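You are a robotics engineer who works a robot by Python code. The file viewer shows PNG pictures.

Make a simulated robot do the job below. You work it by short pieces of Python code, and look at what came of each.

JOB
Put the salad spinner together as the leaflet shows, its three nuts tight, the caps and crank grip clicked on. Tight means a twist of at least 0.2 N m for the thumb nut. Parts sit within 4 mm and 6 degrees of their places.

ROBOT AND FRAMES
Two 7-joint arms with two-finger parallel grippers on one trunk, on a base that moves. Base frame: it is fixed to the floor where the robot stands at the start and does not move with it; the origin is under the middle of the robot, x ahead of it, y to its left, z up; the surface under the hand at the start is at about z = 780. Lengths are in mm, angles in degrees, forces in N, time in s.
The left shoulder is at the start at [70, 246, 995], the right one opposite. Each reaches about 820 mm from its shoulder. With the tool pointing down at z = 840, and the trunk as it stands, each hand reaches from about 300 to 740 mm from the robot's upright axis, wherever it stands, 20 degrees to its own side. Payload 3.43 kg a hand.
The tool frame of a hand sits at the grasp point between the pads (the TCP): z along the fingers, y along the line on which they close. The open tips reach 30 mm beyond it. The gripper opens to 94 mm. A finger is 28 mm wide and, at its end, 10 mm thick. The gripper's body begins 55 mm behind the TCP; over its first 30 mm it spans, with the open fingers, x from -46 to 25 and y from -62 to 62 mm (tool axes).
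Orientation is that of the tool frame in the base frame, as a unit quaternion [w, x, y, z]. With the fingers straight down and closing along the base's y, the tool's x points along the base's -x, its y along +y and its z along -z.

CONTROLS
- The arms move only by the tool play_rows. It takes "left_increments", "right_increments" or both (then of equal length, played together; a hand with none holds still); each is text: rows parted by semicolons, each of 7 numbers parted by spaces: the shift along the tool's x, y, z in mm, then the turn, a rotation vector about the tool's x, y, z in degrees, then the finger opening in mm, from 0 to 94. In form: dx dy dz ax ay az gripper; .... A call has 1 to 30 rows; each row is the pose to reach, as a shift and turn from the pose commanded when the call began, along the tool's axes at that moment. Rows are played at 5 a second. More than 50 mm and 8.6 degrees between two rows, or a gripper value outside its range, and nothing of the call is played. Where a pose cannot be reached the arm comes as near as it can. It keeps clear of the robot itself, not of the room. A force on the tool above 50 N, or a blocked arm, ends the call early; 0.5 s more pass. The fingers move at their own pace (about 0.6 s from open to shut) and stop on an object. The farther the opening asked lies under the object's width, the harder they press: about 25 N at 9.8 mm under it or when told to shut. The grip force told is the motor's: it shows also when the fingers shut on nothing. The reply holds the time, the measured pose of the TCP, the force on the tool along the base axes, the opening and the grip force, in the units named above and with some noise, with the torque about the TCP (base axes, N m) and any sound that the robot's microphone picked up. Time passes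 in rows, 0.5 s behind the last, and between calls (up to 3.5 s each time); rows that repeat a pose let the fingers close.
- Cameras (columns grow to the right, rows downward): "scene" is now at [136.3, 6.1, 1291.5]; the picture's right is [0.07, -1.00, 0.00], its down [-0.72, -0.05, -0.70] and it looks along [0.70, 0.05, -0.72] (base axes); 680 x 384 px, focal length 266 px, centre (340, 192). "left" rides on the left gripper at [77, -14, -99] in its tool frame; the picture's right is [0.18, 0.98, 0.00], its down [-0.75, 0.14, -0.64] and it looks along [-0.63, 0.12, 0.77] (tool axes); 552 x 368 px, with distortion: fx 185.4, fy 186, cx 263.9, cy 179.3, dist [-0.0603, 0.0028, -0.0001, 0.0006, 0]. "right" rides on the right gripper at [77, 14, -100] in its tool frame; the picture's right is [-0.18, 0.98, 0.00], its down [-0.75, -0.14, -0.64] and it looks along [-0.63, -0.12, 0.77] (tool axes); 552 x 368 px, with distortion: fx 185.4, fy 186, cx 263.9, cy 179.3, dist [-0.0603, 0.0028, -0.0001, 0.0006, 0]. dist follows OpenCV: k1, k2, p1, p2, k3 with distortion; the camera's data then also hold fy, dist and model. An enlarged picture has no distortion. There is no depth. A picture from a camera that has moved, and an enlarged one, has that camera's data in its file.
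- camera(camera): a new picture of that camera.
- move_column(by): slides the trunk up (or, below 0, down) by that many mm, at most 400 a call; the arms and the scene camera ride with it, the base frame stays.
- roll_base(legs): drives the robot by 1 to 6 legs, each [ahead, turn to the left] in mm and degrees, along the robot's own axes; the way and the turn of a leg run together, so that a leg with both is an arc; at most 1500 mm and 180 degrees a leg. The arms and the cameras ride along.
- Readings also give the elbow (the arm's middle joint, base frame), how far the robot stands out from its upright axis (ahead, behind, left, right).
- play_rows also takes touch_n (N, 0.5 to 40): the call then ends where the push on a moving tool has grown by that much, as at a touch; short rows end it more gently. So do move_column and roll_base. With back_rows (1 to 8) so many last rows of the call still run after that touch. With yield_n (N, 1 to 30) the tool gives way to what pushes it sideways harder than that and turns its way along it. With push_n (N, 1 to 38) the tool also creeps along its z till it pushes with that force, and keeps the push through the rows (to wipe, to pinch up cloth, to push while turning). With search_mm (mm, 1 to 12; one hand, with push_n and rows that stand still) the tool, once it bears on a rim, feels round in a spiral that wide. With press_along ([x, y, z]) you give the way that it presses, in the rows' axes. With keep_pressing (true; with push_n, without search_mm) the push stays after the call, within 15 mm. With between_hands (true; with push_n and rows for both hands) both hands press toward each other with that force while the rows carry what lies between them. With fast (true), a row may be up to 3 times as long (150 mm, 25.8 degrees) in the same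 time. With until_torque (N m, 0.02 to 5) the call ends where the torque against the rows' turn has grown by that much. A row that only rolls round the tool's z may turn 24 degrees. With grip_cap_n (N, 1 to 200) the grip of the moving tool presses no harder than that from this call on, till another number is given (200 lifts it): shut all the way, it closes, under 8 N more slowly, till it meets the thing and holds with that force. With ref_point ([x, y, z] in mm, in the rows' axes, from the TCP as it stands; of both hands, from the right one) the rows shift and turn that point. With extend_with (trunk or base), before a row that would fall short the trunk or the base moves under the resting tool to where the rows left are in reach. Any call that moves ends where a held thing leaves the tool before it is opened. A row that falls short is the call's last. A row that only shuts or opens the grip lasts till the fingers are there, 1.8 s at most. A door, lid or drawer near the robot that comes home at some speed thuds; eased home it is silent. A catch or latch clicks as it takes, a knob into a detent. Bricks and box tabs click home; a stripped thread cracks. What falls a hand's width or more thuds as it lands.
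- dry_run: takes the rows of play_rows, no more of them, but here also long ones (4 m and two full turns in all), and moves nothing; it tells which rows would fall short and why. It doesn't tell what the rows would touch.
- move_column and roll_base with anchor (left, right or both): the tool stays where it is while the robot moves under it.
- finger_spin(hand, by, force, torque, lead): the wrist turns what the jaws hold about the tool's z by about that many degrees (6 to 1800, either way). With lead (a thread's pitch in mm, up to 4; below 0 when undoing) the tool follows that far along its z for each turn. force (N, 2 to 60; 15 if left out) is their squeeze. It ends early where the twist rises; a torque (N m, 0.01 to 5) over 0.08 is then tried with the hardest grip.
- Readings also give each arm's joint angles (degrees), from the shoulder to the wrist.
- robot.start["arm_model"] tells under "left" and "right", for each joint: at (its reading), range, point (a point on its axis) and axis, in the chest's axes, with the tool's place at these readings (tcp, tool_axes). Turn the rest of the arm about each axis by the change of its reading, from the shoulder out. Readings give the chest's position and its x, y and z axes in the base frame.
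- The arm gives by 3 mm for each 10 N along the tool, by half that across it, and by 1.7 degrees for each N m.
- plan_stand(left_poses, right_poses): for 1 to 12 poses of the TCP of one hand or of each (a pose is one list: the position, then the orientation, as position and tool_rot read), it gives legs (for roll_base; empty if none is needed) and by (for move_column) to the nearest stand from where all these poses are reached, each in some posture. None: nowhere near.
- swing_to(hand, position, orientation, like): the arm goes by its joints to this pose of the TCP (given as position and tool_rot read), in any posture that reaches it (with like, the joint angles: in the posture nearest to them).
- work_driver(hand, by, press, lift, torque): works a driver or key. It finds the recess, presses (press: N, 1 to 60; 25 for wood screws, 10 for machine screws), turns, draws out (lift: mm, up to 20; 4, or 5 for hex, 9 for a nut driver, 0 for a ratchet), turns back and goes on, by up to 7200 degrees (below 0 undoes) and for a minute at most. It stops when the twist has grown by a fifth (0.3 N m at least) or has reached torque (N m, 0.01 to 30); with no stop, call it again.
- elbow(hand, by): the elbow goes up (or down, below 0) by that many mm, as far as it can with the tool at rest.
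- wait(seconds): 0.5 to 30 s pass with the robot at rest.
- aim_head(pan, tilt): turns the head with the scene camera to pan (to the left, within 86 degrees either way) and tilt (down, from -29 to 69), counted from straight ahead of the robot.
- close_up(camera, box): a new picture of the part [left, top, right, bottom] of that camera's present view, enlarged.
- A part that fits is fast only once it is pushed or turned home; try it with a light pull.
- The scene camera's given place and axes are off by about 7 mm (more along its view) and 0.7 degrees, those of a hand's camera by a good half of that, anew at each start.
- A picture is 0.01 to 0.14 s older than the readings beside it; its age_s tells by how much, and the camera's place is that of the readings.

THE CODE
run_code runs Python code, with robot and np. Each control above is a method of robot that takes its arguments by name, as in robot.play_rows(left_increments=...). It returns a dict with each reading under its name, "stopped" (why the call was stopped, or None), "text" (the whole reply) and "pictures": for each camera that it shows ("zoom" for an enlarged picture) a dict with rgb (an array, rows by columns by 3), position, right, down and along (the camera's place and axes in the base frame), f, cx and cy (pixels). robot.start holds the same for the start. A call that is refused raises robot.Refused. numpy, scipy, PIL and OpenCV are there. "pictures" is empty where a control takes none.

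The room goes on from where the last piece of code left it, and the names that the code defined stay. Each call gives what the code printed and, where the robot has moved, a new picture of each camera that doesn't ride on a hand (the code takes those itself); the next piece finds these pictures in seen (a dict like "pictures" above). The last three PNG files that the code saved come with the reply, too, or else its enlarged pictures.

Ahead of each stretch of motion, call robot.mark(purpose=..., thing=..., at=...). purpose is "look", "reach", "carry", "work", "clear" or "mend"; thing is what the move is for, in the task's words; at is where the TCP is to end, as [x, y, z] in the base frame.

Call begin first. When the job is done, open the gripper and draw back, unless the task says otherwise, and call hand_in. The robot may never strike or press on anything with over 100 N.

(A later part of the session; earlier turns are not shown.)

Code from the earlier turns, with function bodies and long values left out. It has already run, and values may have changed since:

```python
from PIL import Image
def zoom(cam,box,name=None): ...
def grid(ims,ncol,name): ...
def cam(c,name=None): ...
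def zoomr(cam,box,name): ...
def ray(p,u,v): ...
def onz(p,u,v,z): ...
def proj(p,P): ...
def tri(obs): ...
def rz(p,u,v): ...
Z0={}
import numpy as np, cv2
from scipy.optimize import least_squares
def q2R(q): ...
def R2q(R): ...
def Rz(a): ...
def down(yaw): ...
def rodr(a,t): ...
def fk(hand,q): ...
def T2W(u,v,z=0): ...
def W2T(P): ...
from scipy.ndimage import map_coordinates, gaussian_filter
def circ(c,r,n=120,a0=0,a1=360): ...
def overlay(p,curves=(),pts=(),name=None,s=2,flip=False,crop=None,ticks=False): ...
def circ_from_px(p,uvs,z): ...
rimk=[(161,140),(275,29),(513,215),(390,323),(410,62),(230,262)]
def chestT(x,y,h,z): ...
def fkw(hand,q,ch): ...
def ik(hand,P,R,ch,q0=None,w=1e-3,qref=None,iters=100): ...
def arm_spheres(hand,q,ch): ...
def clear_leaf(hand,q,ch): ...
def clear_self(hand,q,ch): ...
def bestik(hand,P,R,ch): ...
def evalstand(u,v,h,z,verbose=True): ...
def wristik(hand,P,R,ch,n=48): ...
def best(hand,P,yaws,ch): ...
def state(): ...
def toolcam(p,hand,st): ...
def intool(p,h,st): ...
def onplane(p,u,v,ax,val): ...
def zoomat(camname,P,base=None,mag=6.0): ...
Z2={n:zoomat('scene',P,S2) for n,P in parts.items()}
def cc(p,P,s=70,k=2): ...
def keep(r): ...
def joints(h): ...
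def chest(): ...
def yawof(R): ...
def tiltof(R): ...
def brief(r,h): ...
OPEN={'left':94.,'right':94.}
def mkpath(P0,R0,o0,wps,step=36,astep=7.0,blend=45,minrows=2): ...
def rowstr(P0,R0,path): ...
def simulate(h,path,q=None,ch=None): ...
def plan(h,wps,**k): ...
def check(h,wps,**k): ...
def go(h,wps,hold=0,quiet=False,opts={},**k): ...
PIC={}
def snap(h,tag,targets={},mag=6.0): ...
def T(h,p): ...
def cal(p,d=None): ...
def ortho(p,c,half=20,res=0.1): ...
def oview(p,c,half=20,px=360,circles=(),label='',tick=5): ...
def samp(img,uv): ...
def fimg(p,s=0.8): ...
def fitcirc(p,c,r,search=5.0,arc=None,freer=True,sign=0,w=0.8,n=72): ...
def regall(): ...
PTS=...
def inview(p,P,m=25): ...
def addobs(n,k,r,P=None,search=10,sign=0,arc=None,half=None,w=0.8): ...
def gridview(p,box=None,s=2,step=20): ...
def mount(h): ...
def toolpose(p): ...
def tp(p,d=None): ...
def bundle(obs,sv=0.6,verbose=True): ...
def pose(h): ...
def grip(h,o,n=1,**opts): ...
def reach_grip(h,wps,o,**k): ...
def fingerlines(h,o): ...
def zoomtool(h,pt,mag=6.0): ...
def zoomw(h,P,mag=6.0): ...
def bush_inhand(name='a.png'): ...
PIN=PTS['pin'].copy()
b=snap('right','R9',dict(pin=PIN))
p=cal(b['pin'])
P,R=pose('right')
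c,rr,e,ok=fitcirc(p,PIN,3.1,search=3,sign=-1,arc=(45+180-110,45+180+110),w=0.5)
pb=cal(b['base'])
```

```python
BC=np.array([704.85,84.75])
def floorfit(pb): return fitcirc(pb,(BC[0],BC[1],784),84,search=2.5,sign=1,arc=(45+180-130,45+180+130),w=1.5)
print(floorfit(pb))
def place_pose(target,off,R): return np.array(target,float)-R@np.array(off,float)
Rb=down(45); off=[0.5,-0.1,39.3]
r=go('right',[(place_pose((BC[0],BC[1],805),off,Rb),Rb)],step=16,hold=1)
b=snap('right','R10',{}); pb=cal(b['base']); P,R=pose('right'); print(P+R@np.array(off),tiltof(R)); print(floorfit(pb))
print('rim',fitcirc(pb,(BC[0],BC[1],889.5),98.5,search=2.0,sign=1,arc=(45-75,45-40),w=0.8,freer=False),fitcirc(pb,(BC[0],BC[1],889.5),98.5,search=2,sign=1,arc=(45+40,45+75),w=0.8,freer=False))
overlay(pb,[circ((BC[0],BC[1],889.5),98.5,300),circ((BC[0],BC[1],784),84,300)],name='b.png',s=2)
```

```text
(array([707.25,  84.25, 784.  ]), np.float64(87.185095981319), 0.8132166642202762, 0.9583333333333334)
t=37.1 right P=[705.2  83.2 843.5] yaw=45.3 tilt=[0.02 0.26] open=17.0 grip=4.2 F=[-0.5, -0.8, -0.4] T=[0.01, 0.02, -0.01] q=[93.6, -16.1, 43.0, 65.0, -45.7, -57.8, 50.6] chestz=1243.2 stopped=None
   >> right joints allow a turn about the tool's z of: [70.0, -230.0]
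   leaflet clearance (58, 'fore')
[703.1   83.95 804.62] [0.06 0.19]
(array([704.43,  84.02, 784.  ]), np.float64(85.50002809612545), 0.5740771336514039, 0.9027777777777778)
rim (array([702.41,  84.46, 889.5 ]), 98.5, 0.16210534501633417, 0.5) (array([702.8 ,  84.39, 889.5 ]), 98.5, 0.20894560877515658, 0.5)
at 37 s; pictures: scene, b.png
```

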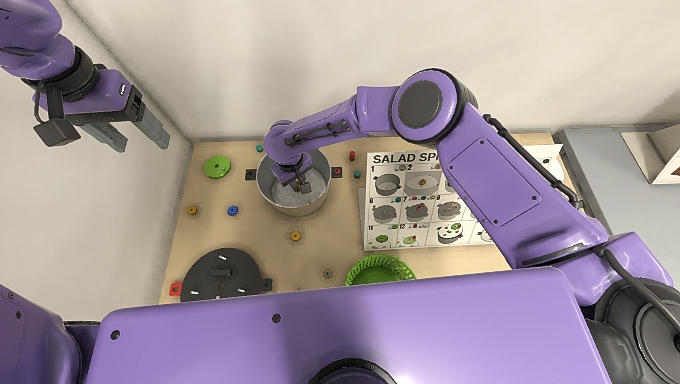

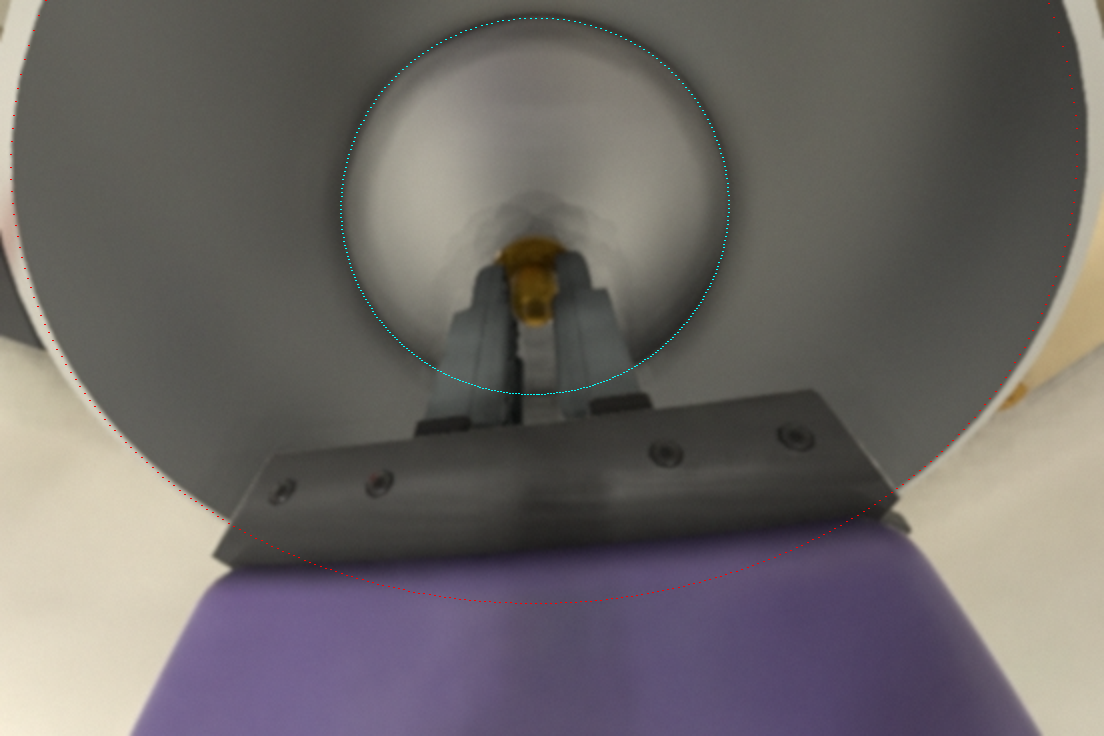

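```python
def fitmodel(pics,model,x0,w=4.0,iters=4,prior=None,fs=0.6,blur=0.8,ret=False):
    """model(x) -> list of (points Nx3, outward normals Nx3, sign[, picture index]); edge search in pixels"""
    if isinstance(pics,dict): pics=[pics]
    imgs=[fimg(p,blur) for p in pics]; x=np.array(x0,float)
    for it in range(iters):
        ww=max(1.5,w*(0.6**it)); M=[]
        for ci,cv in enumerate(model(x)):
            for pi,p in enumerate(pics):
                if len(cv)>3 and cv[3] is not None and cv[3]!=pi: continue
                P,N,sg=cv[:3]; uv=proj(p,P); tg=np.gradient(uv,axis=0); tg/=np.linalg.norm(tg,axis=1,keepdims=True)+1e-9
                n=np.c_[-tg[:,1],tg[:,0]]; n*=np.sign(((proj(p,P+0.1*N)-uv)*n).sum(1)+1e-12)[:,None]
                t=np.linspace(-ww,ww,41); Q=uv[None]+t[:,None,None]*n[None]
                D=samp(imgs[pi],Q+0.8*n)-samp(imgs[pi],Q-0.8*n)
                G=np.linalg.norm(D,axis=-1) if np.isscalar(sg) and sg==0 else (sg*D.mean(-1) if np.isscalar(sg) else D@np.array(sg,float))
                G=gaussian_filter(G,(1,0)); i=np.argmax(G,0); h,wd=p['rgb'].shape[:2]
                ok=(i>0)&(i<40)&(uv[:,0]>3)&(uv[:,0]<wd-4)&(uv[:,1]>3)&(uv[:,1]<h-4); g=np.clip(G.max(0),0,None)
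                wt=np.minimum(g/(np.median(g[ok])+1e-6),1.0)*ok if ok.any() else ok*0.0
                M.append((ci,pi,uv+t[i][:,None]*n,n,wt))
        def f(x):
            m=model(x); r=[wt*((proj(pics[pi],m[ci][0])-q)*n).sum(1) for ci,pi,q,n,wt in M]
            if prior is not None: r.append((x-np.array(x0))/np.array(prior,float))
            return np.concatenate(r)
        s=least_squares(f,x,loss='soft_l1',f_scale=fs); x=s.x
    nok=sum((m[4]>0).sum() for m in M); ntot=sum(len(m[4]) for m in M)
    sd=np.sqrt(np.diag(np.linalg.pinv(s.jac.T@s.jac)))
    print('  fit',x,'sd',sd,'rms px %.2f'%np.sqrt((s.fun[:ntot]**2).sum()/max(nok,1)),'ok %d/%d'%(nok,ntot))
    return x
def arc(c,r,a0=0,a1=360,sg=0,n=None,pi=None):
    n=n or max(12,int(abs(a1-a0)/4)); P=circ(c,r,n,a0,a1); N=P-np.array([c[0],c[1],c[2]]); return (P,N/np.linalg.norm(N,axis=1,keepdims=True),sg,pi)
m=lambda x:[arc(x[:3],98.5,45+180-135,45+180-25,1),arc(x[:3],98.5,45+180+25,45+180+135,1)]
m2=lambda x:[arc(x[:3],x[3],45+180-125,45+180-25,1),arc(x[:3],x[3],45+180+25,45+180+125,1)]
x9=fitmodel(cal(PIC['R9']['base']),m2,[704.9,84.5,889.5,98.5],w=5,prior=[9,9,9,9])
x10=fitmodel(pb,m2,[702.6,84.4,889.5,98.5],w=5,prior=[9,9,9,9])
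x9=fitmodel(cal(PIC['R9']['base']),m,[704.9,84.5,889.5],w=5)
x10=fitmodel(pb,m,[702.6,84.4,889.5],w=5)
```

```text
fit [704.8   84.61 889.46  98.48] sd [3.4  2.31 5.6  5.73] rms px 0.12 ok 42/50
  fit [703.06  84.81 889.59  98.1 ] sd [3.92 3.   3.39 6.77] rms px 0.13 ok 38/50
  fit [704.8   84.65 889.45] sd [0.18 0.16 0.18] rms px 0.15 ok 44/54
  fit [703.34  85.02 889.42] sd [0.17 0.14 0.11] rms px 0.17 ok 37/54
at 37 s; pictures: none, as the robot has not moved
```

```python
def rel(h,steps,R=None,**opts):
    """world-frame shifts from the commanded pose: (dx,dy,dz[,dyaw[,opening]])"""
    if R is None: R=pose(h)[1]
    rows=[]
    for s in steps:
        d=R.T@np.array(s[:3],float); dy=s[3] if len(s)>3 else 0; o=s[4] if len(s)>4 else OPEN[h]
        a=R.T@np.array([0,0,dy]); rows.append(' '.join(f'{x:.2f}' for x in (*d,*a,o)))
    r=keep(robot.play_rows(**{h+'_increments':'; '.join(rows)},**opts)); OPEN[h]=o; brief(r,h); return r
r=rel('right',[(0.1,1.1,-1)]+[(0.1,1.1,-z) for z in (3,5,7,10,13,16,18,20,21.5,23)],touch_n=2.5)
print(pose('right')[0]); bush_inhand('a.png')
```

```text
t=39.9 right P=[705.5  84.5 822.1] yaw=45.3 tilt=[0.02 0.26] open=17.0 grip=4.2 F=[-1.0, -0.3, -0.3] T=[0.02, 0.03, -0.01] q=[89.5, -15.6, 44.6, 62.0, -49.4, -59.2, 51.2] chestz=1238.8 stopped=stopped in row 11 (right hand): the force on the tool changed by as much as was asked; the commanded pose now lies on the row's line, as far along as the tool got
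   >> right joints allow a turn about the tool's z of: [130.0, -230.0]
   >> stopped in row 11 (right hand): the force on the tool changed by as much as was asked; the commanded pose now lies on the row's line, as far along as the tool got
[704.45  84.57 823.87]
hole [ 0.46 -0.16 16.5 ] 4.356462385889997 0.023837074423416257
flange [ 1.94  1.82 38.3 ] 18 0.2289169393970112
at 40 s; pictures: scene, a.png
```

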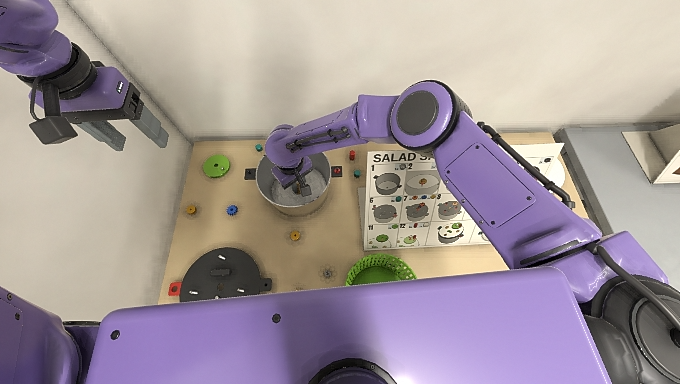

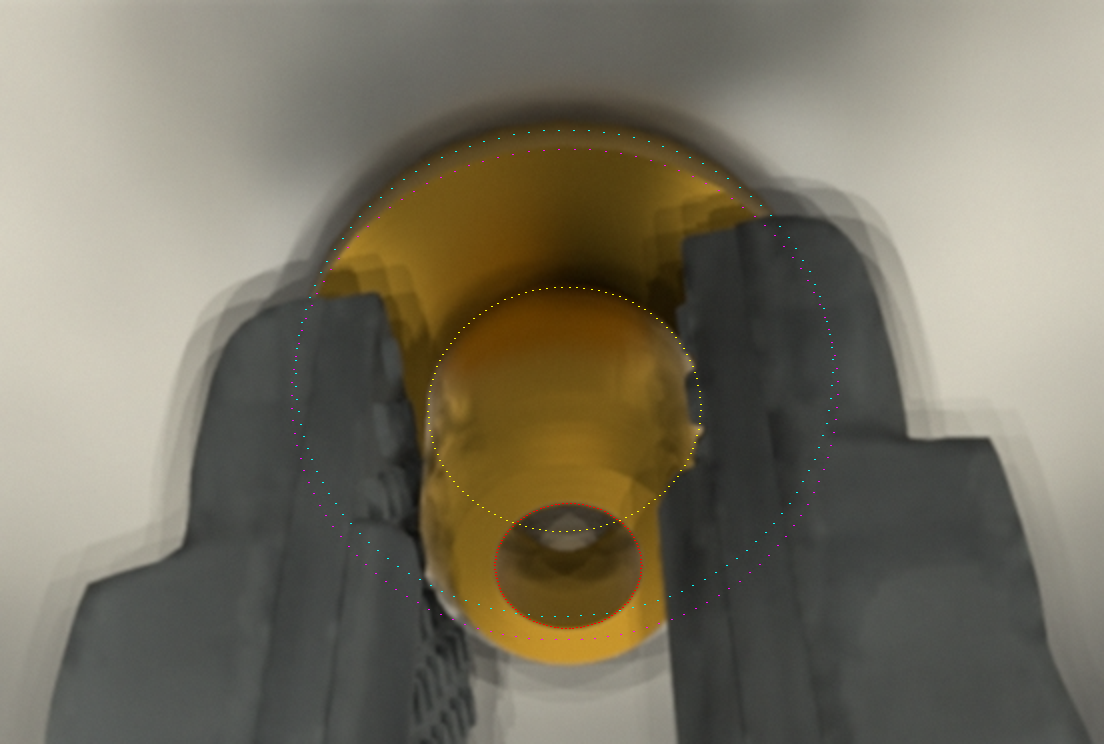

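```python
p=tp(PIC['R5']['part'])
for uv in [(395,32),(408,70),(417,133),(452,134),(468,200),(474,258),(335,26),(310,32)]:
    print(uv,[onplane(p,*uv,0,x) for x in (13.5,10)])
ps=[cal(Z0['basket']),cal(Z2['basket']),cal(Z2['basketF']),cal(PIC['R2']['basket'])]
c,rr,e,ok=fitcirc(ps[1],(433,-167,783),9.3,search=8); print('hole',c,rr)
c_,rr,e,ok=fitcirc(ps[0],(433,-167,783),9.3,search=8); print('hole',c_,rr)
KC=(c+c_)/2
for z in (862,866,870): print(z,circ_from_px(ps[0],rimk,z))
x=fitmodel(ps[:3],lambda x:[arc((KC[0]+x[2],KC[1]+x[3],x[0]),x[1],-100,100,0)],[867,87,0,0],w=6,prior=[9,9,.2,.2])
im1=overlay(ps[1],[circ((KC[0],KC[1],x[0]),x[1],300),circ((KC[0],KC[1],x[0]),x[1]-3,300),circ((KC[0],KC[1],780),75,300),circ((KC[0],KC[1],783),72,300)],name='a.png')
Image.fromarray(PIC['R2']['basket']['rgb']).save('b.png'); Image.fromarray(PIC['R2']['f2']['rgb']).save('c.png')
```

```text
(395, 32) [array([13.5 , 13.6 , 26.13]), array([10.  , 13.79, 33.59])]
(408, 70) [array([13.5 , 14.22, 16.2 ]), array([10.  , 14.45, 23.05])]
(417, 133) [array([13.5 , 13.9 ,  2.53]), array([10.  , 14.11,  8.54])]
(452, 134) [array([13.5 , 17.24,  1.25]), array([10.  , 17.65,  7.17])]
(468, 200) [array([ 13.5 ,  17.25, -10.66]), array([10.  , 17.67, -5.47])]
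(474, 258) [array([ 13.5 ,  16.61, -19.42]), array([ 10.  ,  16.99, -14.77])]
(335, 26) [array([13.5 ,  6.7 , 30.59]), array([10.  ,  6.47, 38.33])]
(310, 32) [array([13.5 ,  3.64, 30.15]), array([10.  ,  3.22, 37.86])]
hole [ 430.88 -167.99  783.  ] 9.55437951067973
hole [ 432.04 -167.94  783.  ] 9.513372382930632
862 (array([ 434.55, -170.5 ,  862.  ]), np.float64(89.41129572133846), np.float64(1.1432971167844954))
866 (array([ 431.76, -168.8 ,  866.  ]), np.float64(88.58559763338546), np.float64(1.1327389626128905))
870 (array([ 428.96, -167.09,  870.  ]), np.float64(87.75989954543498), np.float64(1.1221808084390688))
  fit [866.97  86.4    0.07   1.64] sd [0.49 0.17 0.24 0.18] rms px 0.57 ok 89/150
at 40 s; pictures: a.png, b.png, c.png
```

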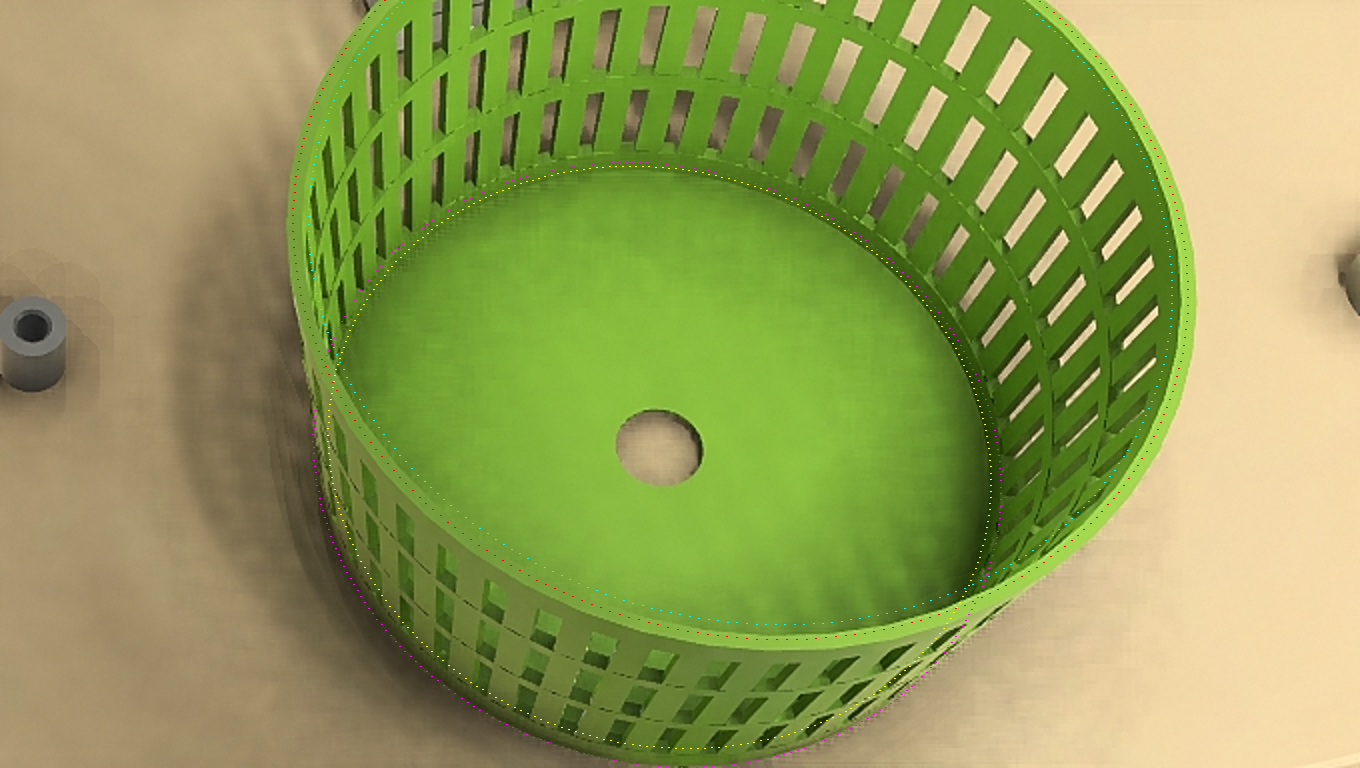

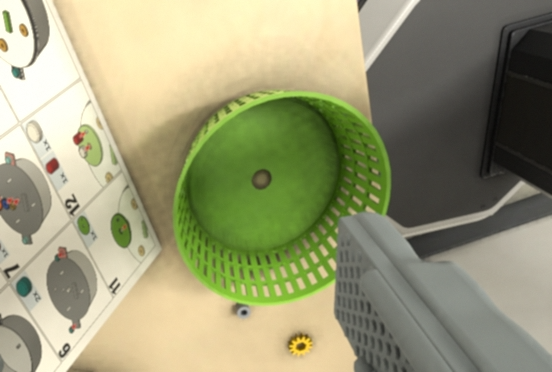

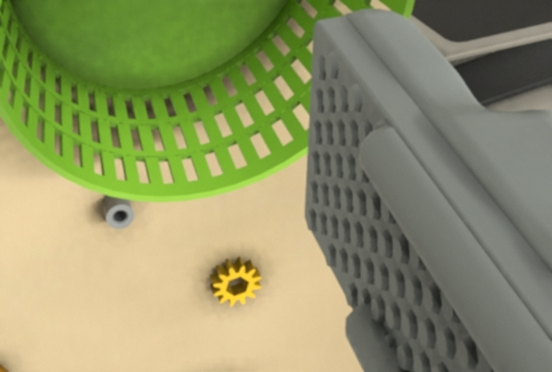

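```python
KC=np.array([431.5,-168.0])
def rimpose(C,phi,side,tilt,zr=866,depth=17,rr=86.7):
    er=np.array([np.cos(np.radians(phi)),np.sin(np.radians(phi)),0]); ez=np.array([0,0,1.])
    z=-(np.cos(np.radians(tilt))*ez+np.sin(np.radians(tilt))*er); y=side*(np.cos(np.radians(tilt))*er-np.sin(np.radians(tilt))*ez)
    R=np.c_[np.cross(y,z),y,z]; Pr=np.array([C[0],C[1],zr])+rr*er
    return Pr-z*(30-depth),R
ch=chest()
for h in ('left','right'):
  for phi in (-40,0,30,60,90,120):
    for side in (1,-1):
        P,R=rimpose(KC,phi,side,9.2); o=[q for q in wristik(h,P,R,ch,n=48) if abs(q[2])<90 and abs(q[4])<120]
        if o:
            q=max(o,key=lambda q:min(clear_self(h,q,ch),clear_leaf(h,q,ch)[0],60)-0.1*abs(q[2])); print(h,phi,side,'yaw %.0f'%yawof(R),len(o),clear_self(h,q,ch),clear_leaf(h,q,ch),q.round())
```

```text
left -40 1 yaw -130 8 58 (63, 'cam') [ 74. -21.  70.  87. -67. -96.  -2.]
left -40 -1 yaw 50 4 58 (66, 'body') [ 74. -21.  70.  87.  54.  96. -60.]
left 0 1 yaw -90 14 91 (31, 'body') [102. -19.  55.  99. -55. -57.  18.]
left 0 -1 yaw 90 14 91 (30, 'body') [ 102.  -19.   55.   99.  -55.  -57. -162.]
left 30 1 yaw -60 13 88 (37, 'body') [109. -14.  50. 112. -64. -42.  48.]
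left 30 -1 yaw 120 16 88 (43, 'body') [ 109.  -14.   50.  112.  -64.  -42. -132.]
left 60 1 yaw -30 18 59 (92, 'body') [121. -19.  45. 124. -84. -23.  95.]
left 60 -1 yaw 150 18 59 (47, 'cam') [121. -19.  45. 124. -84. -23. -85.]
left 90 1 yaw -0 16 23 (144, 'body') [ 101.   -4.   50.  133. -106.  -55.  149.]
left 90 -1 yaw 180 16 23 (104, 'cam') [ 101.   -4.   50.  133. -106.  -55.  -31.]
left 120 1 yaw 30 10 12 (174, 'body') [  80.   -0.   55.  136. -108.  -86. -170.]
left 120 -1 yaw -150 14 12 (171, 'cam') [  80.   -0.   55.  136. -108.  -86.   10.]
right 0 1 yaw -90 26 91 (31, 'body') [ 126.   -5.   25.  137.  -92.  -14. -138.]
right 0 -1 yaw 90 22 91 (30, 'body') [126.  -5.  25. 137. -92. -14.  42.]
right 30 1 yaw -60 21 88 (37, 'body') [122.  -8.  35. 131.  94.  27.  -7.]
right 30 -1 yaw 120 20 88 (42, 'body') [122.  -8.  35. 131. -72. -27.   7.]
right 60 1 yaw -30 10 59 (93, 'body') [114. -10.  45. 128.  83.  46. -30.]
right 60 -1 yaw 150 18 59 (64, 'cam') [114. -10.  45. 128. -73. -46.  -6.]
right 90 1 yaw -0 10 23 (116, 'fore') [ 94.  -5.  55. 128. -80. -77. 166.]
right 90 -1 yaw 180 14 23 (96, 'cam') [ 94.  -5.  55. 128. -80. -77. -14.]
right 120 1 yaw 30 12 8 (47, 'upper') [  71.    0.   60.  131.  -85. -109.  155.]
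right 120 -1 yaw -150 12 12 (47, 'upper') [  71.    0.   60.  131.  -85. -109.  -25.]
at 40 s; pictures: none, as the robot has not moved
```

```python
P,R=pose('right')
PLATE=np.array([847,-622])
wps=[((P[0],P[1],1000),None,30),((P[0]+25,P[1]-80,1140),down(35),30),((PLATE[0]-30,PLATE[1]+30,1140),down(5),30)]
OPEN['right']=30
check('right',wps,step=42,blend=70)
```

```text
24 rows {'leaf': (53, 'fore'), 'own': 201, 'err': np.float64(0.0), 'q': array([ 163.99,   81.23,   22.18,   81.08,  -41.64, -119.99,   41.9 ])}
dry: every row is in reach
at 40 s; pictures: scene
```

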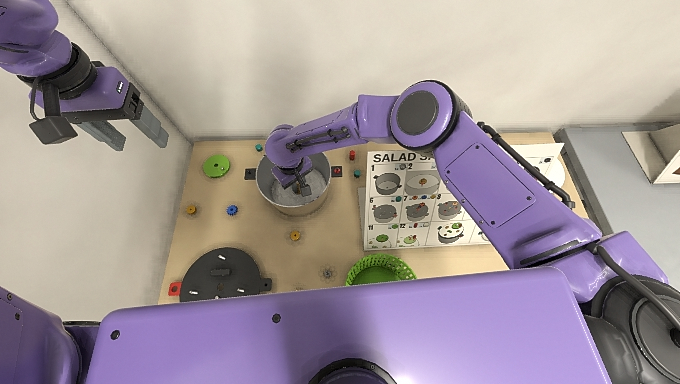

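```python
def release_go(h,o,wps,nopen=2,opts={},hold=0,**k):
    OPEN[h]=o; P0,R0,path=plan(h,wps,**k); path=[(P0,R0,o)]*nopen+path+[path[-1]]*hold; assert len(path)<=30,len(path)
    r=keep(robot.play_rows(**{h+'_increments':rowstr(P0,R0,path)},**opts)); OPEN[h]=path[-1][2]; brief(r,h); print('   leaflet clearance',clear_leaf(h,joints(h),chest())); return r
robot.mark(purpose='clear',thing='bushing',at=[817,-592,1140])
r=release_go('right',30,wps,step=42,blend=70)
b=snap('right','R11',dict(plate=((PLATE[0],PLATE[1],790),2.5),hex=(PLATE[0],PLATE[1],800),orange=(905,-428,800)))
s=snap('scene','S5',dict(bowl=(705,84,840)))
Image.fromarray(b['plate']['rgb']).save('a.png'); Image.fromarray(b['hex']['rgb']).save('b.png'); Image.fromarray(s['bowl']['rgb']).save('c.png')
```

```text
t=45.9 right P=[ 813.4 -592.9 1142.4] yaw=4.8 tilt=[ 0.12 -0.22] open=30.0 grip=0.0 F=[-0.9, -0.4, 0.3] T=[0.01, 0.01, 0.04] q=[156.4, 84.5, 34.0, 81.9, -42.2, -125.8, 46.0] chestz=1237.6 stopped=None
   >> right joints allow a turn about the tool's z of: [130.0, -220.0]
   leaflet clearance (156, 'body')
at 46 s; pictures: scene, a.png, b.png, c.png
```

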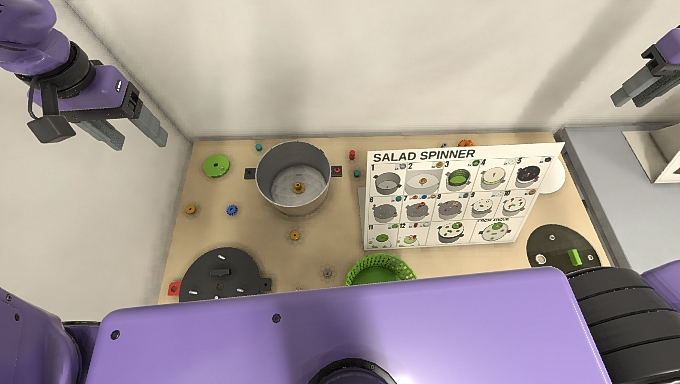

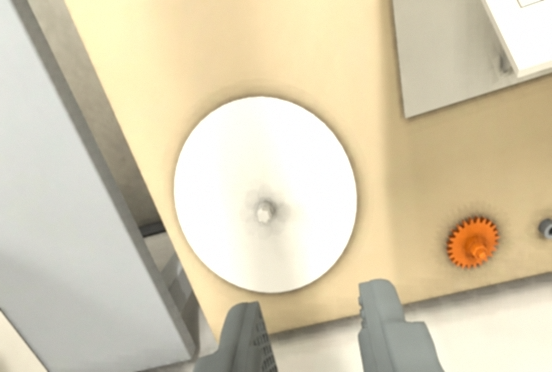

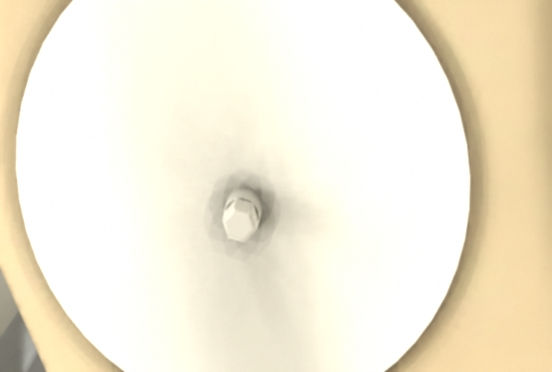

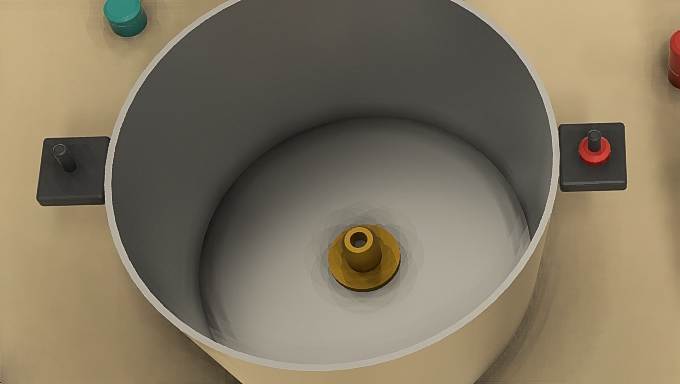

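```python
Pg,Rg=rimpose(KC,42,1,9.2); print(Pg,yawof(Rg))
pre=Pg-Rg[:,2]*55
wps=[((570,130,1070),down(-15),40),(Pg-Rg[:,2]*130,Rg,28),(pre,Rg,28)]
check('left',wps,step=40,blend=60); check('left',wps+[(Pg,)],step=40,blend=60)
```

```text
[ 497.48 -108.6   878.83] -48.00000000000001
14 rows {'leaf': (76, 'body'), 'own': 49, 'err': np.float64(27.3), 'q': array([137.05, -20.73,  48.97, 121.78, -28.38, -23.05,  28.45])}
dry: left hand would fall short: row 1, 2, 3, 4, 5, 6, 7, 8, 9, 10, 11, 12, 13, 14 (row 1: the arm would meet the robot's body; short by 17.0 mm and 2.0 degrees; another posture of the arm reaches the last pose; with extend_with the robot looks for a place from which the rows are in reach)
16 rows {'leaf': (55, 'body'), 'own': 49, 'err': np.float64(26.8), 'q': array([122.19, -22.23,  45.2 , 117.02, -57.71, -23.89,  52.53])}
dry: left hand would fall short: row 1, 2, 3, 4, 5, 6, 7, 8, 9, 10, 11, 12, 13, 14, 15, 16 (row 1: the arm would meet the robot's body; short by 16.0 mm and 2.0 degrees; another posture of the arm reaches the last pose; with extend_with the robot looks for a place from which the rows are in reach)
at 46 s; pictures: scene
```

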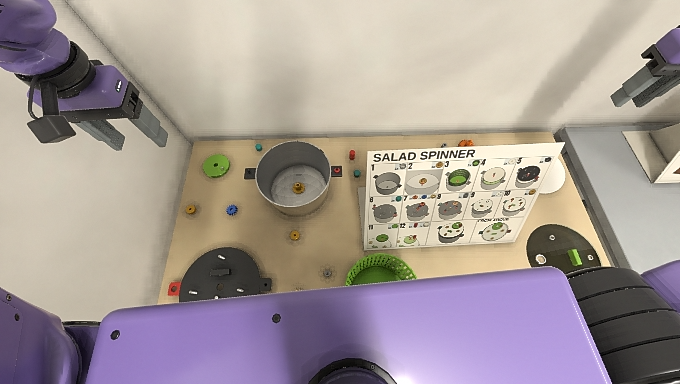

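```python
def dry(h,wps,**k):
    P0,R0,path=plan(h,wps,**k); return len(path),simulate(h,path),robot.dry_run(**{h+'_increments':rowstr(P0,R0,path)})['text']
for w1 in ((620,290,1040),(640,250,1030),(600,300,1000)):
    print(w1,dry('left',[(w1,down(0),45),((560,60,1000),down(-25),35),(Pg-Rg[:,2]*110,Rg,28),(Pg,Rg,28)],step=40,blend=70))
def swingsim(h,q1):
    q0=joints(h); ch=chest(); out=[]
    for s in np.linspace(0,1,9):
        q=q0+(np.array(q1)-q0)*s; P,R,_,_=fkw(h,q,ch); print('  ',P.round(),clear_leaf(h,q,ch),clear_self(h,q,ch),tiltof(R).round())
for q in wristik('left',Pg-Rg[:,2]*110,Rg,chest(),n=24): print(q.round(),fkw('left',q,chest())[2][3].round())
```

```text
(620, 290, 1040) (17, {'leaf': (55, 'body'), 'own': 52, 'err': np.float64(0.0), 'q': array([122.24, -22.26,  45.19, 117.02, -57.62, -23.84,  52.46])}, 'every row is in reach')
(640, 250, 1030) (17, {'leaf': (55, 'body'), 'own': 52, 'err': np.float64(0.0), 'q': array([122.16, -22.19,  45.21, 117.02, -57.78, -23.94,  52.6 ])}, 'every row is in reach')
(600, 300, 1000) (18, {'leaf': (55, 'body'), 'own': 53, 'err': np.float64(0.0), 'q': array([122.1 , -22.14,  45.22, 117.02, -57.88, -24.  ,  52.69])}, 'every row is in reach')
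[124.   1.  60. 125. -51. -49.  55.] [ 535.  183. 1388.]
[ 124.    1.   60.  125.  103.   49. -151.] [ 535.  183. 1388.]
[105.  10.  70. 125. -61. -71.  69.] [ 560.  233. 1302.]
[ 105.   10.   70.  125.   79.   71. -150.] [ 560.  233. 1302.]
[ 88.  14.  80. 125. -65. -90.  77.] [ 561.  255. 1223.]
[  88.   14.   80.  125.   62.   90. -156.] [ 561.  255. 1223.]
[  72.   15.   90.  125.  -66. -108.   84.] [ 545.  258. 1150.]
[  72.   15.   90.  125.   45.  108. -165.] [ 545.  258. 1150.]
[  56.   14.  100.  125.  -65. -128.   91.] [ 516.  246. 1082.]
[  40.   10.  110.  125.  -57. -155.  104.] [ 472.  215. 1021.]
[ 40.  10. 110. 125.  -9. 155. 152.] [ 472.  215. 1021.]
at 46 s; pictures: scene
```

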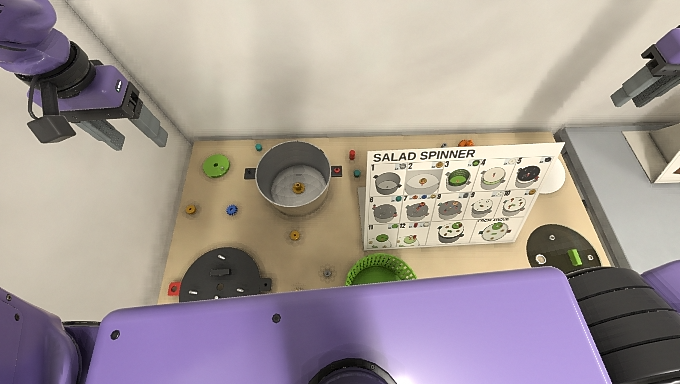

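```python
robot.mark(purpose='reach',thing='basket',at=Pg.tolist())
r=go('left',[((620,280,1045),down(0),45),((560,60,1000),down(-25),35),(Pg-Rg[:,2]*110,Rg,26),(Pg-Rg[:,2]*45,Rg,26)],step=40,blend=70,hold=1)
a=snap('left','L5',dict(basket=((KC[0],KC[1],830),2),hole=(KC[0],KC[1],783)))
P,R=pose('left'); print(P)
pb=cal(a['base']); c,rr,e,ok=fitcirc(cal(a['hole']),(KC[0],KC[1],783),9.5,search=5); print(c,rr)
overlay(pb,[circ((KC[0],KC[1],866),88.5,300),circ((KC[0],KC[1],866),85,300),circ((KC[0],KC[1],783),9.5)],name='a.png')
Image.fromarray(a['basket']['rgb']).save('b.png')
```

```text
t=50.4 left P=[ 505.7 -102.7  922.4] yaw=-47.7 tilt=[-6.46 -6.14] open=26.5 grip=0.0 F=[0.2, -0.3, 1.2] T=[-0.03, -0.01, 0.01] q=[116.1, -6.5, 53.9, 121.0, -64.1, -43.2, 61.8] chestz=1237.0 stopped=None
   >> left joints allow a turn about the tool's z of: [250.0, -70.0]
   leaflet clearance (72, 'body')
[ 504.13 -102.2   922.16]
[ 430.95 -167.74  783.  ] 9.536335055507406
at 50 s; pictures: scene, a.png, b.png
```

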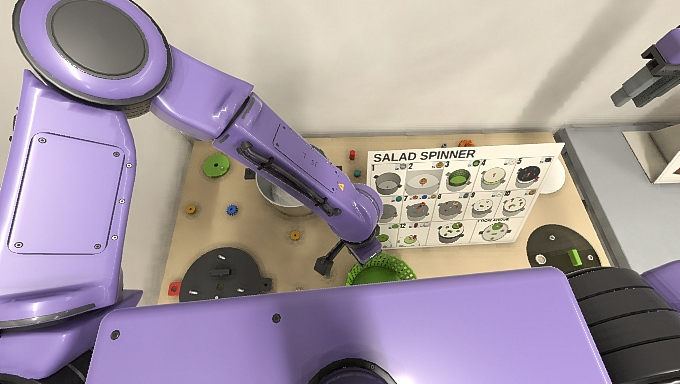

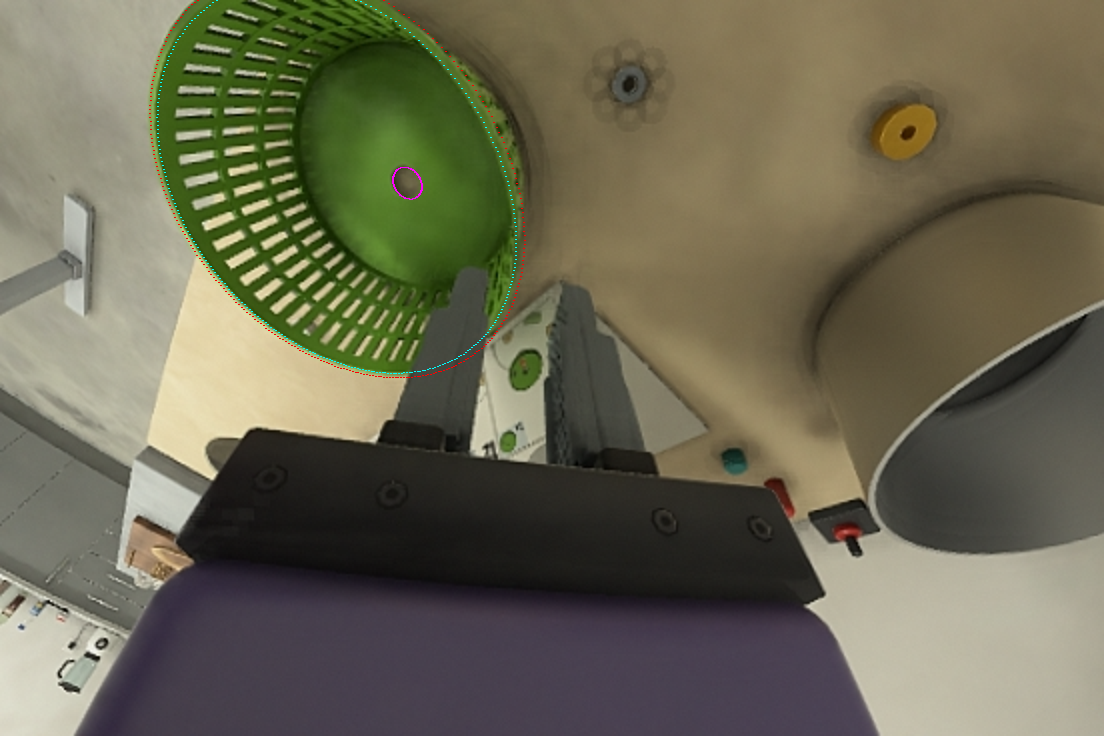

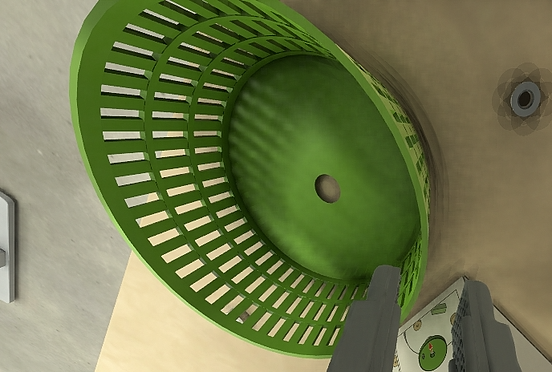

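```python
KC=c[:2].copy(); pz=cal(a['basket'])
x=fitmodel(pz,lambda x:[arc((KC[0]+x[2],KC[1]+x[3],x[0]),x[1],-170,0,0),arc((KC[0]+x[2],KC[1]+x[3],x[0]),x[4],-170,0,-0)][:1],[866,88.3,0,0,85],w=3,prior=[9,9,.2,.2,1])
overlay(pz,[circ((KC[0],KC[1],x[0]),x[1],400),circ((KC[0],KC[1],x[0]),x[1]-3.2,400),circ((KC[0],KC[1],783),72.5,300)],name='a.png',s=3)
```

```text
fit [863.39  89.09  -0.02   0.    85.  ] sd [2.35 3.15 0.19 0.2  1.  ] rms px 0.35 ok 30/42
at 50 s; pictures: a.png
```

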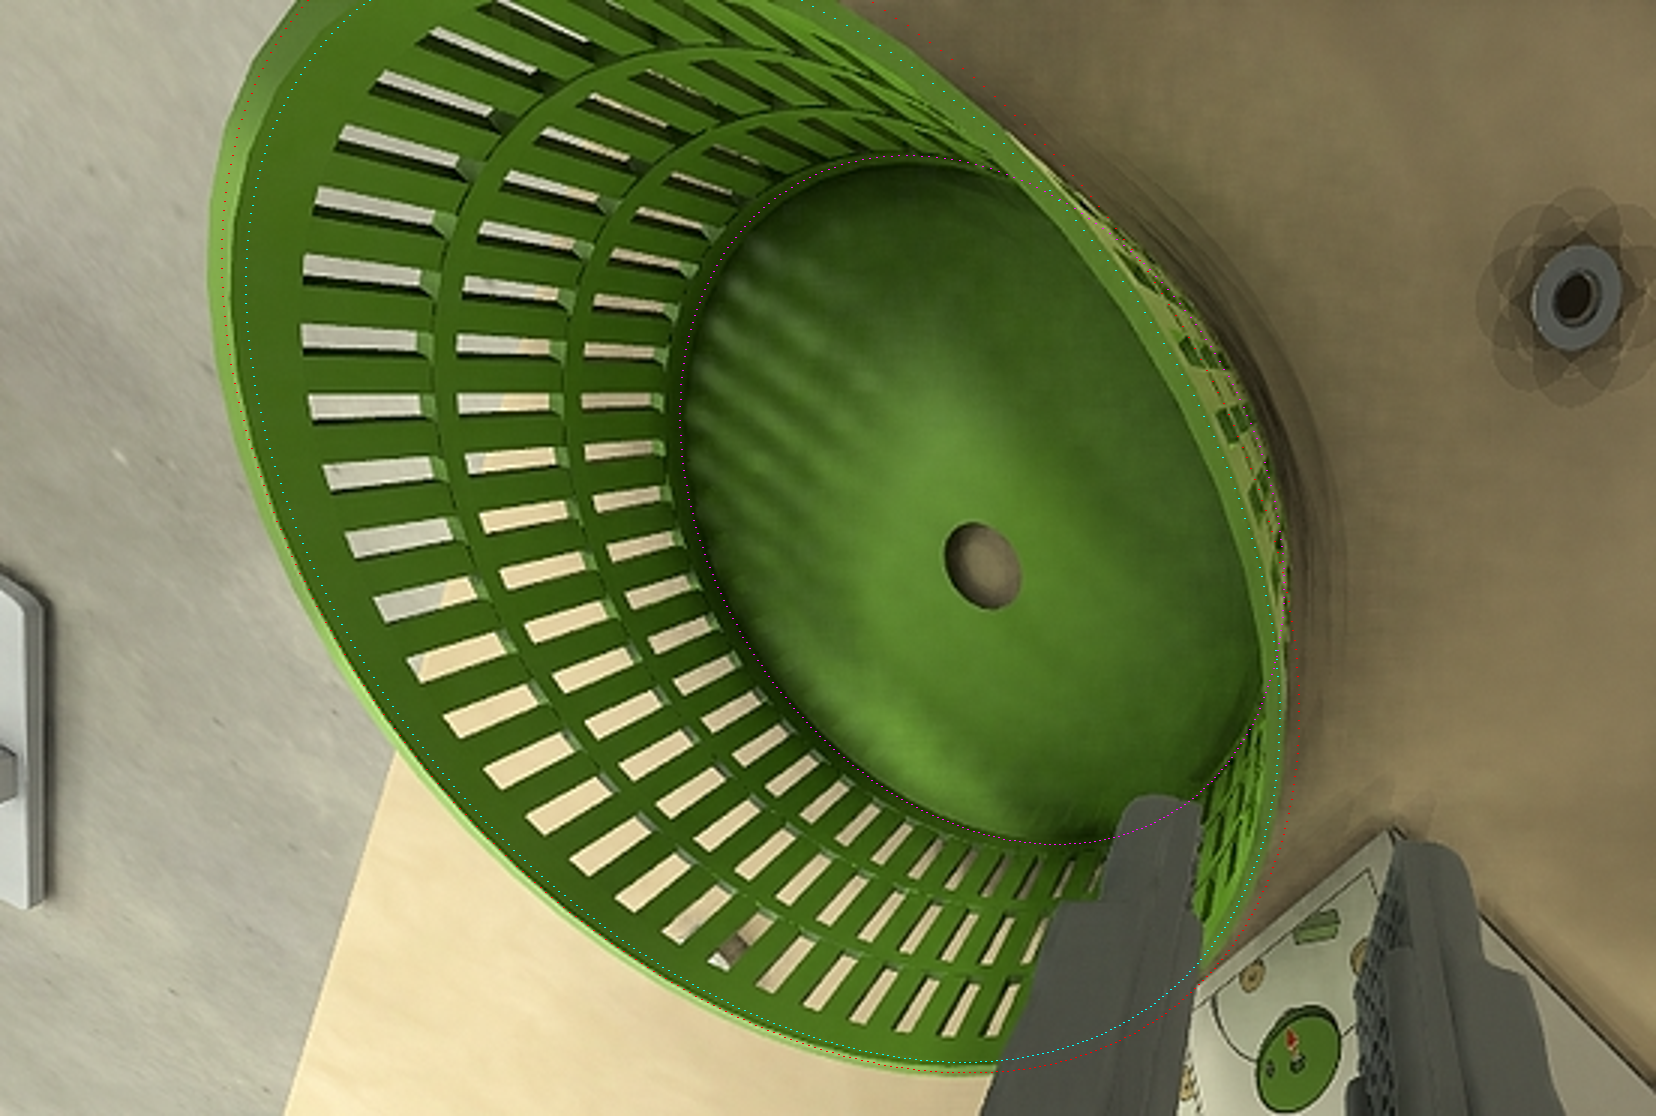

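```python
pts=np.array([(209,280),(255,60),(400,755),(960,1076),(845,0),(1005,132),(1288,690),(1215,950)])/3
for z in (863,865,867,869): print(z,circ_from_px(pz,pts,z))
gm=(1,-1.5,1)
x=fitmodel(pz,lambda x:[arc((x[2],x[3],x[0]),x[1],-175,0,gm),arc((x[2],x[3],x[0]),x[1],55,75,gm),arc((x[2],x[3],x[0]),x[1],95,120,gm)],[867,87.5,KC[0]-.5,KC[1]-.5],w=4)
overlay(pz,[circ((x[2],x[3],x[0]),x[1],400),circ((x[2],x[3],x[0]),x[1]-3.0,400)],name='a.png',s=3)
```

```text
863 (array([ 430.14, -170.62,  863.  ]), np.float64(89.75326362834605), np.float64(0.7318899103688494))
865 (array([ 430.46, -168.94,  865.  ]), np.float64(88.56981390637651), np.float64(0.7222395101850623))
867 (array([ 430.78, -167.26,  867.  ]), np.float64(87.38636418440542), np.float64(0.7125891099989303))
869 (array([ 431.09, -165.57,  869.  ]), np.float64(86.20291446243289), np.float64(0.7029387098124147))
  fit [-8513.16  5631.48 -1066.65 -8086.52] sd [3.78 4.66 9.71 4.29] rms px 0.19 ok 59/67
at 50 s; pictures: a.png
```

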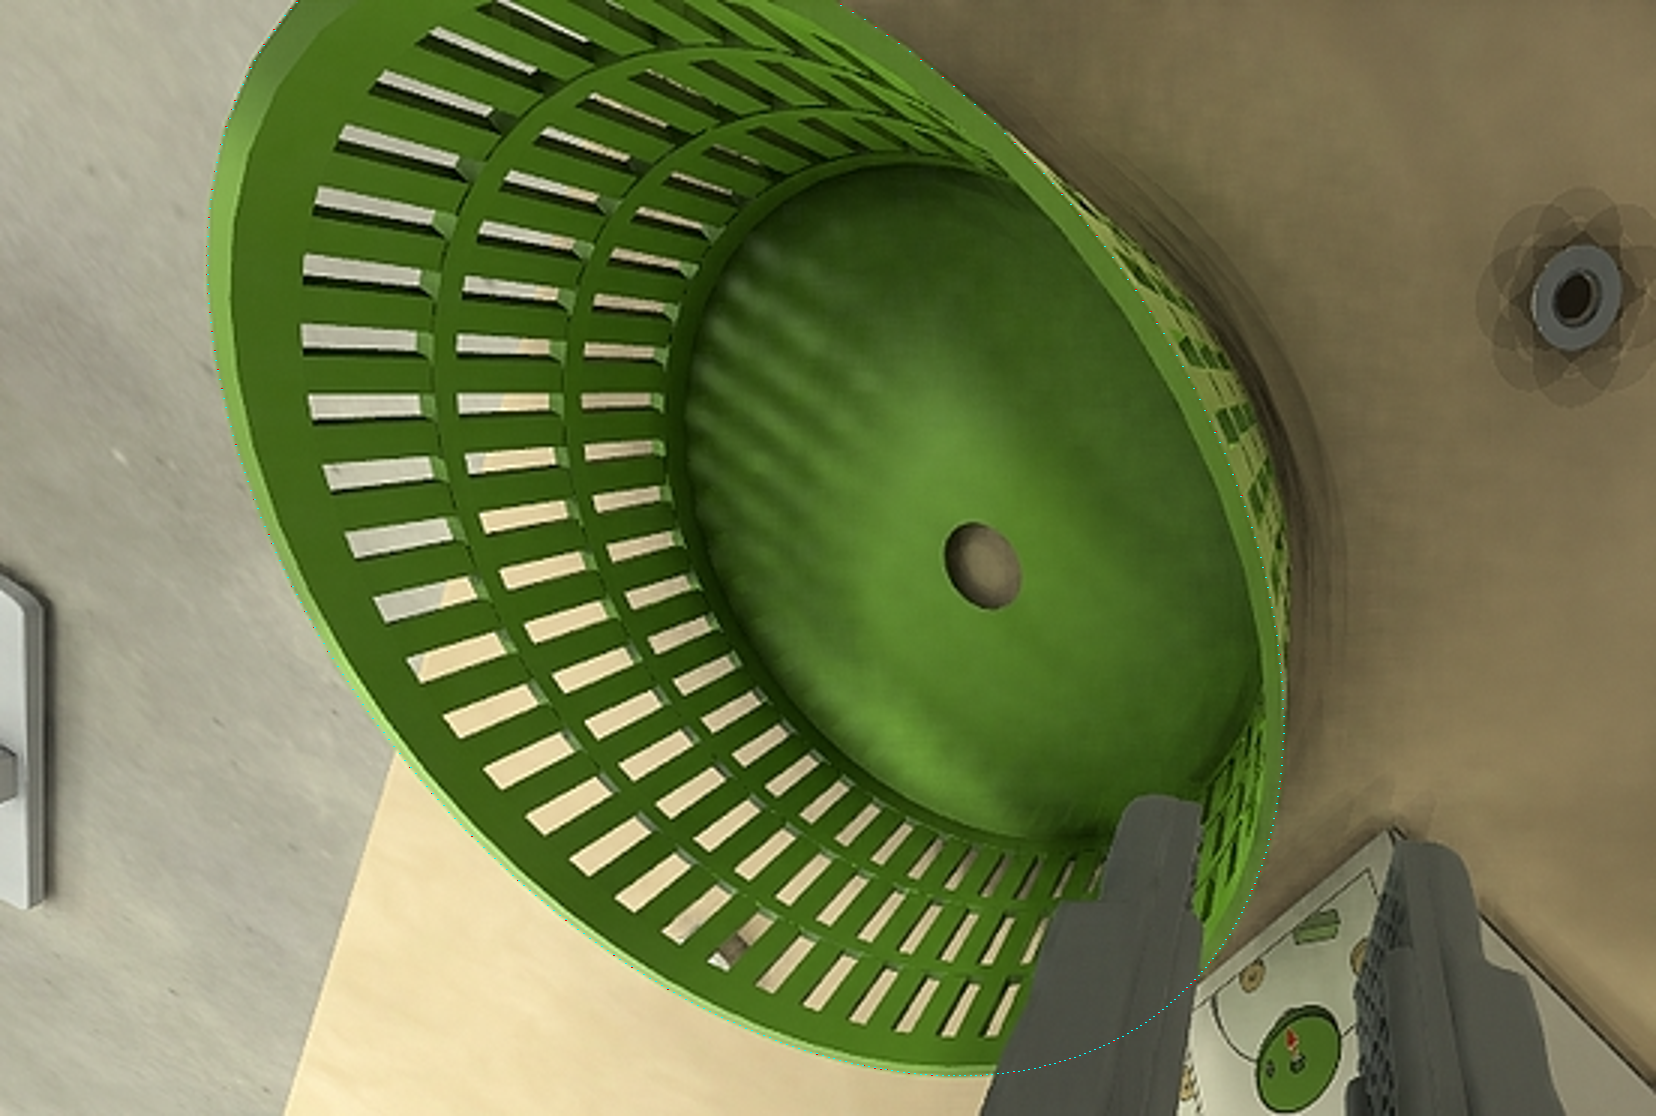

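```python
Pg,Rg=rimpose(KC,42,1,8.8,zr=866.5,depth=18,rr=85.9)
r=go('left',[(Pg-Rg[:,2]*20,Rg,22),(Pg,Rg,16)],step=14,blend=8,hold=1)
r=grip('left',0,n=2,grip_cap_n=22)
a=snap('left','L6',dict(basket=((KC[0],KC[1],830),1.6),hole=(KC[0],KC[1],783),f=T('left',(0,0,20))))
grid([a[k]['rgb'] for k in ('base','basket','hole','f')],2,'a.png'); print(pose('left')[0])
print(fitcirc(cal(a['hole']),(KC[0],KC[1],783),9.5,search=5))
```

```text
t=52.2 left P=[ 495.9 -110.3  880.5] yaw=-47.9 tilt=[-6.73 -6.13] open=15.6 grip=0.1 F=[-0.6, -0.1, 0.1] T=[-0.03, -0.01, -0.01] q=[111.1, -12.8, 49.2, 116.8, -71.3, -38.6, 65.5] chestz=1237.8 stopped=None
   >> left joints allow a turn about the tool's z of: [240.0, -50.0]
   leaflet clearance (56, 'body')
t=53.2 left P=[ 496.4 -110.6  880.9] yaw=-48.0 tilt=[-6.44 -5.76] open=4.4 grip=24.9 F=[0.0, -0.3, 0.5] T=[0.04, -0.08, 0.01] q=[111.2, -13.0, 49.3, 116.8, -71.3, -38.7, 65.7] chestz=1237.7 stopped=None
   >> left_mean force: [-0.07, 0.22, -0.04]
   >> right_mean force: [-0.04, 0.01, -0.06]
   >> left joints allow a turn about the tool's z of: [240.0, -50.0]
Traceback (most recent call last):
  File "code55", line 6, in <module>
    grid([a[k]['rgb'] for k in ('base','basket','hole','f')],2,'a.png'); print(pose('left')[0])
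    ~~~~^^^^^^^^^^^^^^^^^^^^^^^^^^^^^^^^^^^^^^^^^^^^^^^^^^^^^^^^^^^^^^^
  File "code2", line 12, in grid
    G[(i//ncol)*h:(i//ncol+1)*h,(i%ncol)*w:(i%ncol+1)*w]=im
    ~^^^^^^^^^^^^^^^^^^^^^^^^^^^^^^^^^^^^^^^^^^^^^^^^^^^
ValueError: could not broadcast input array from shape (372,552,3) into shape (368,552,3)
at 53 s; pictures: scene, 278_zoom.png, 279_zoom.png, 280_zoom.png
```

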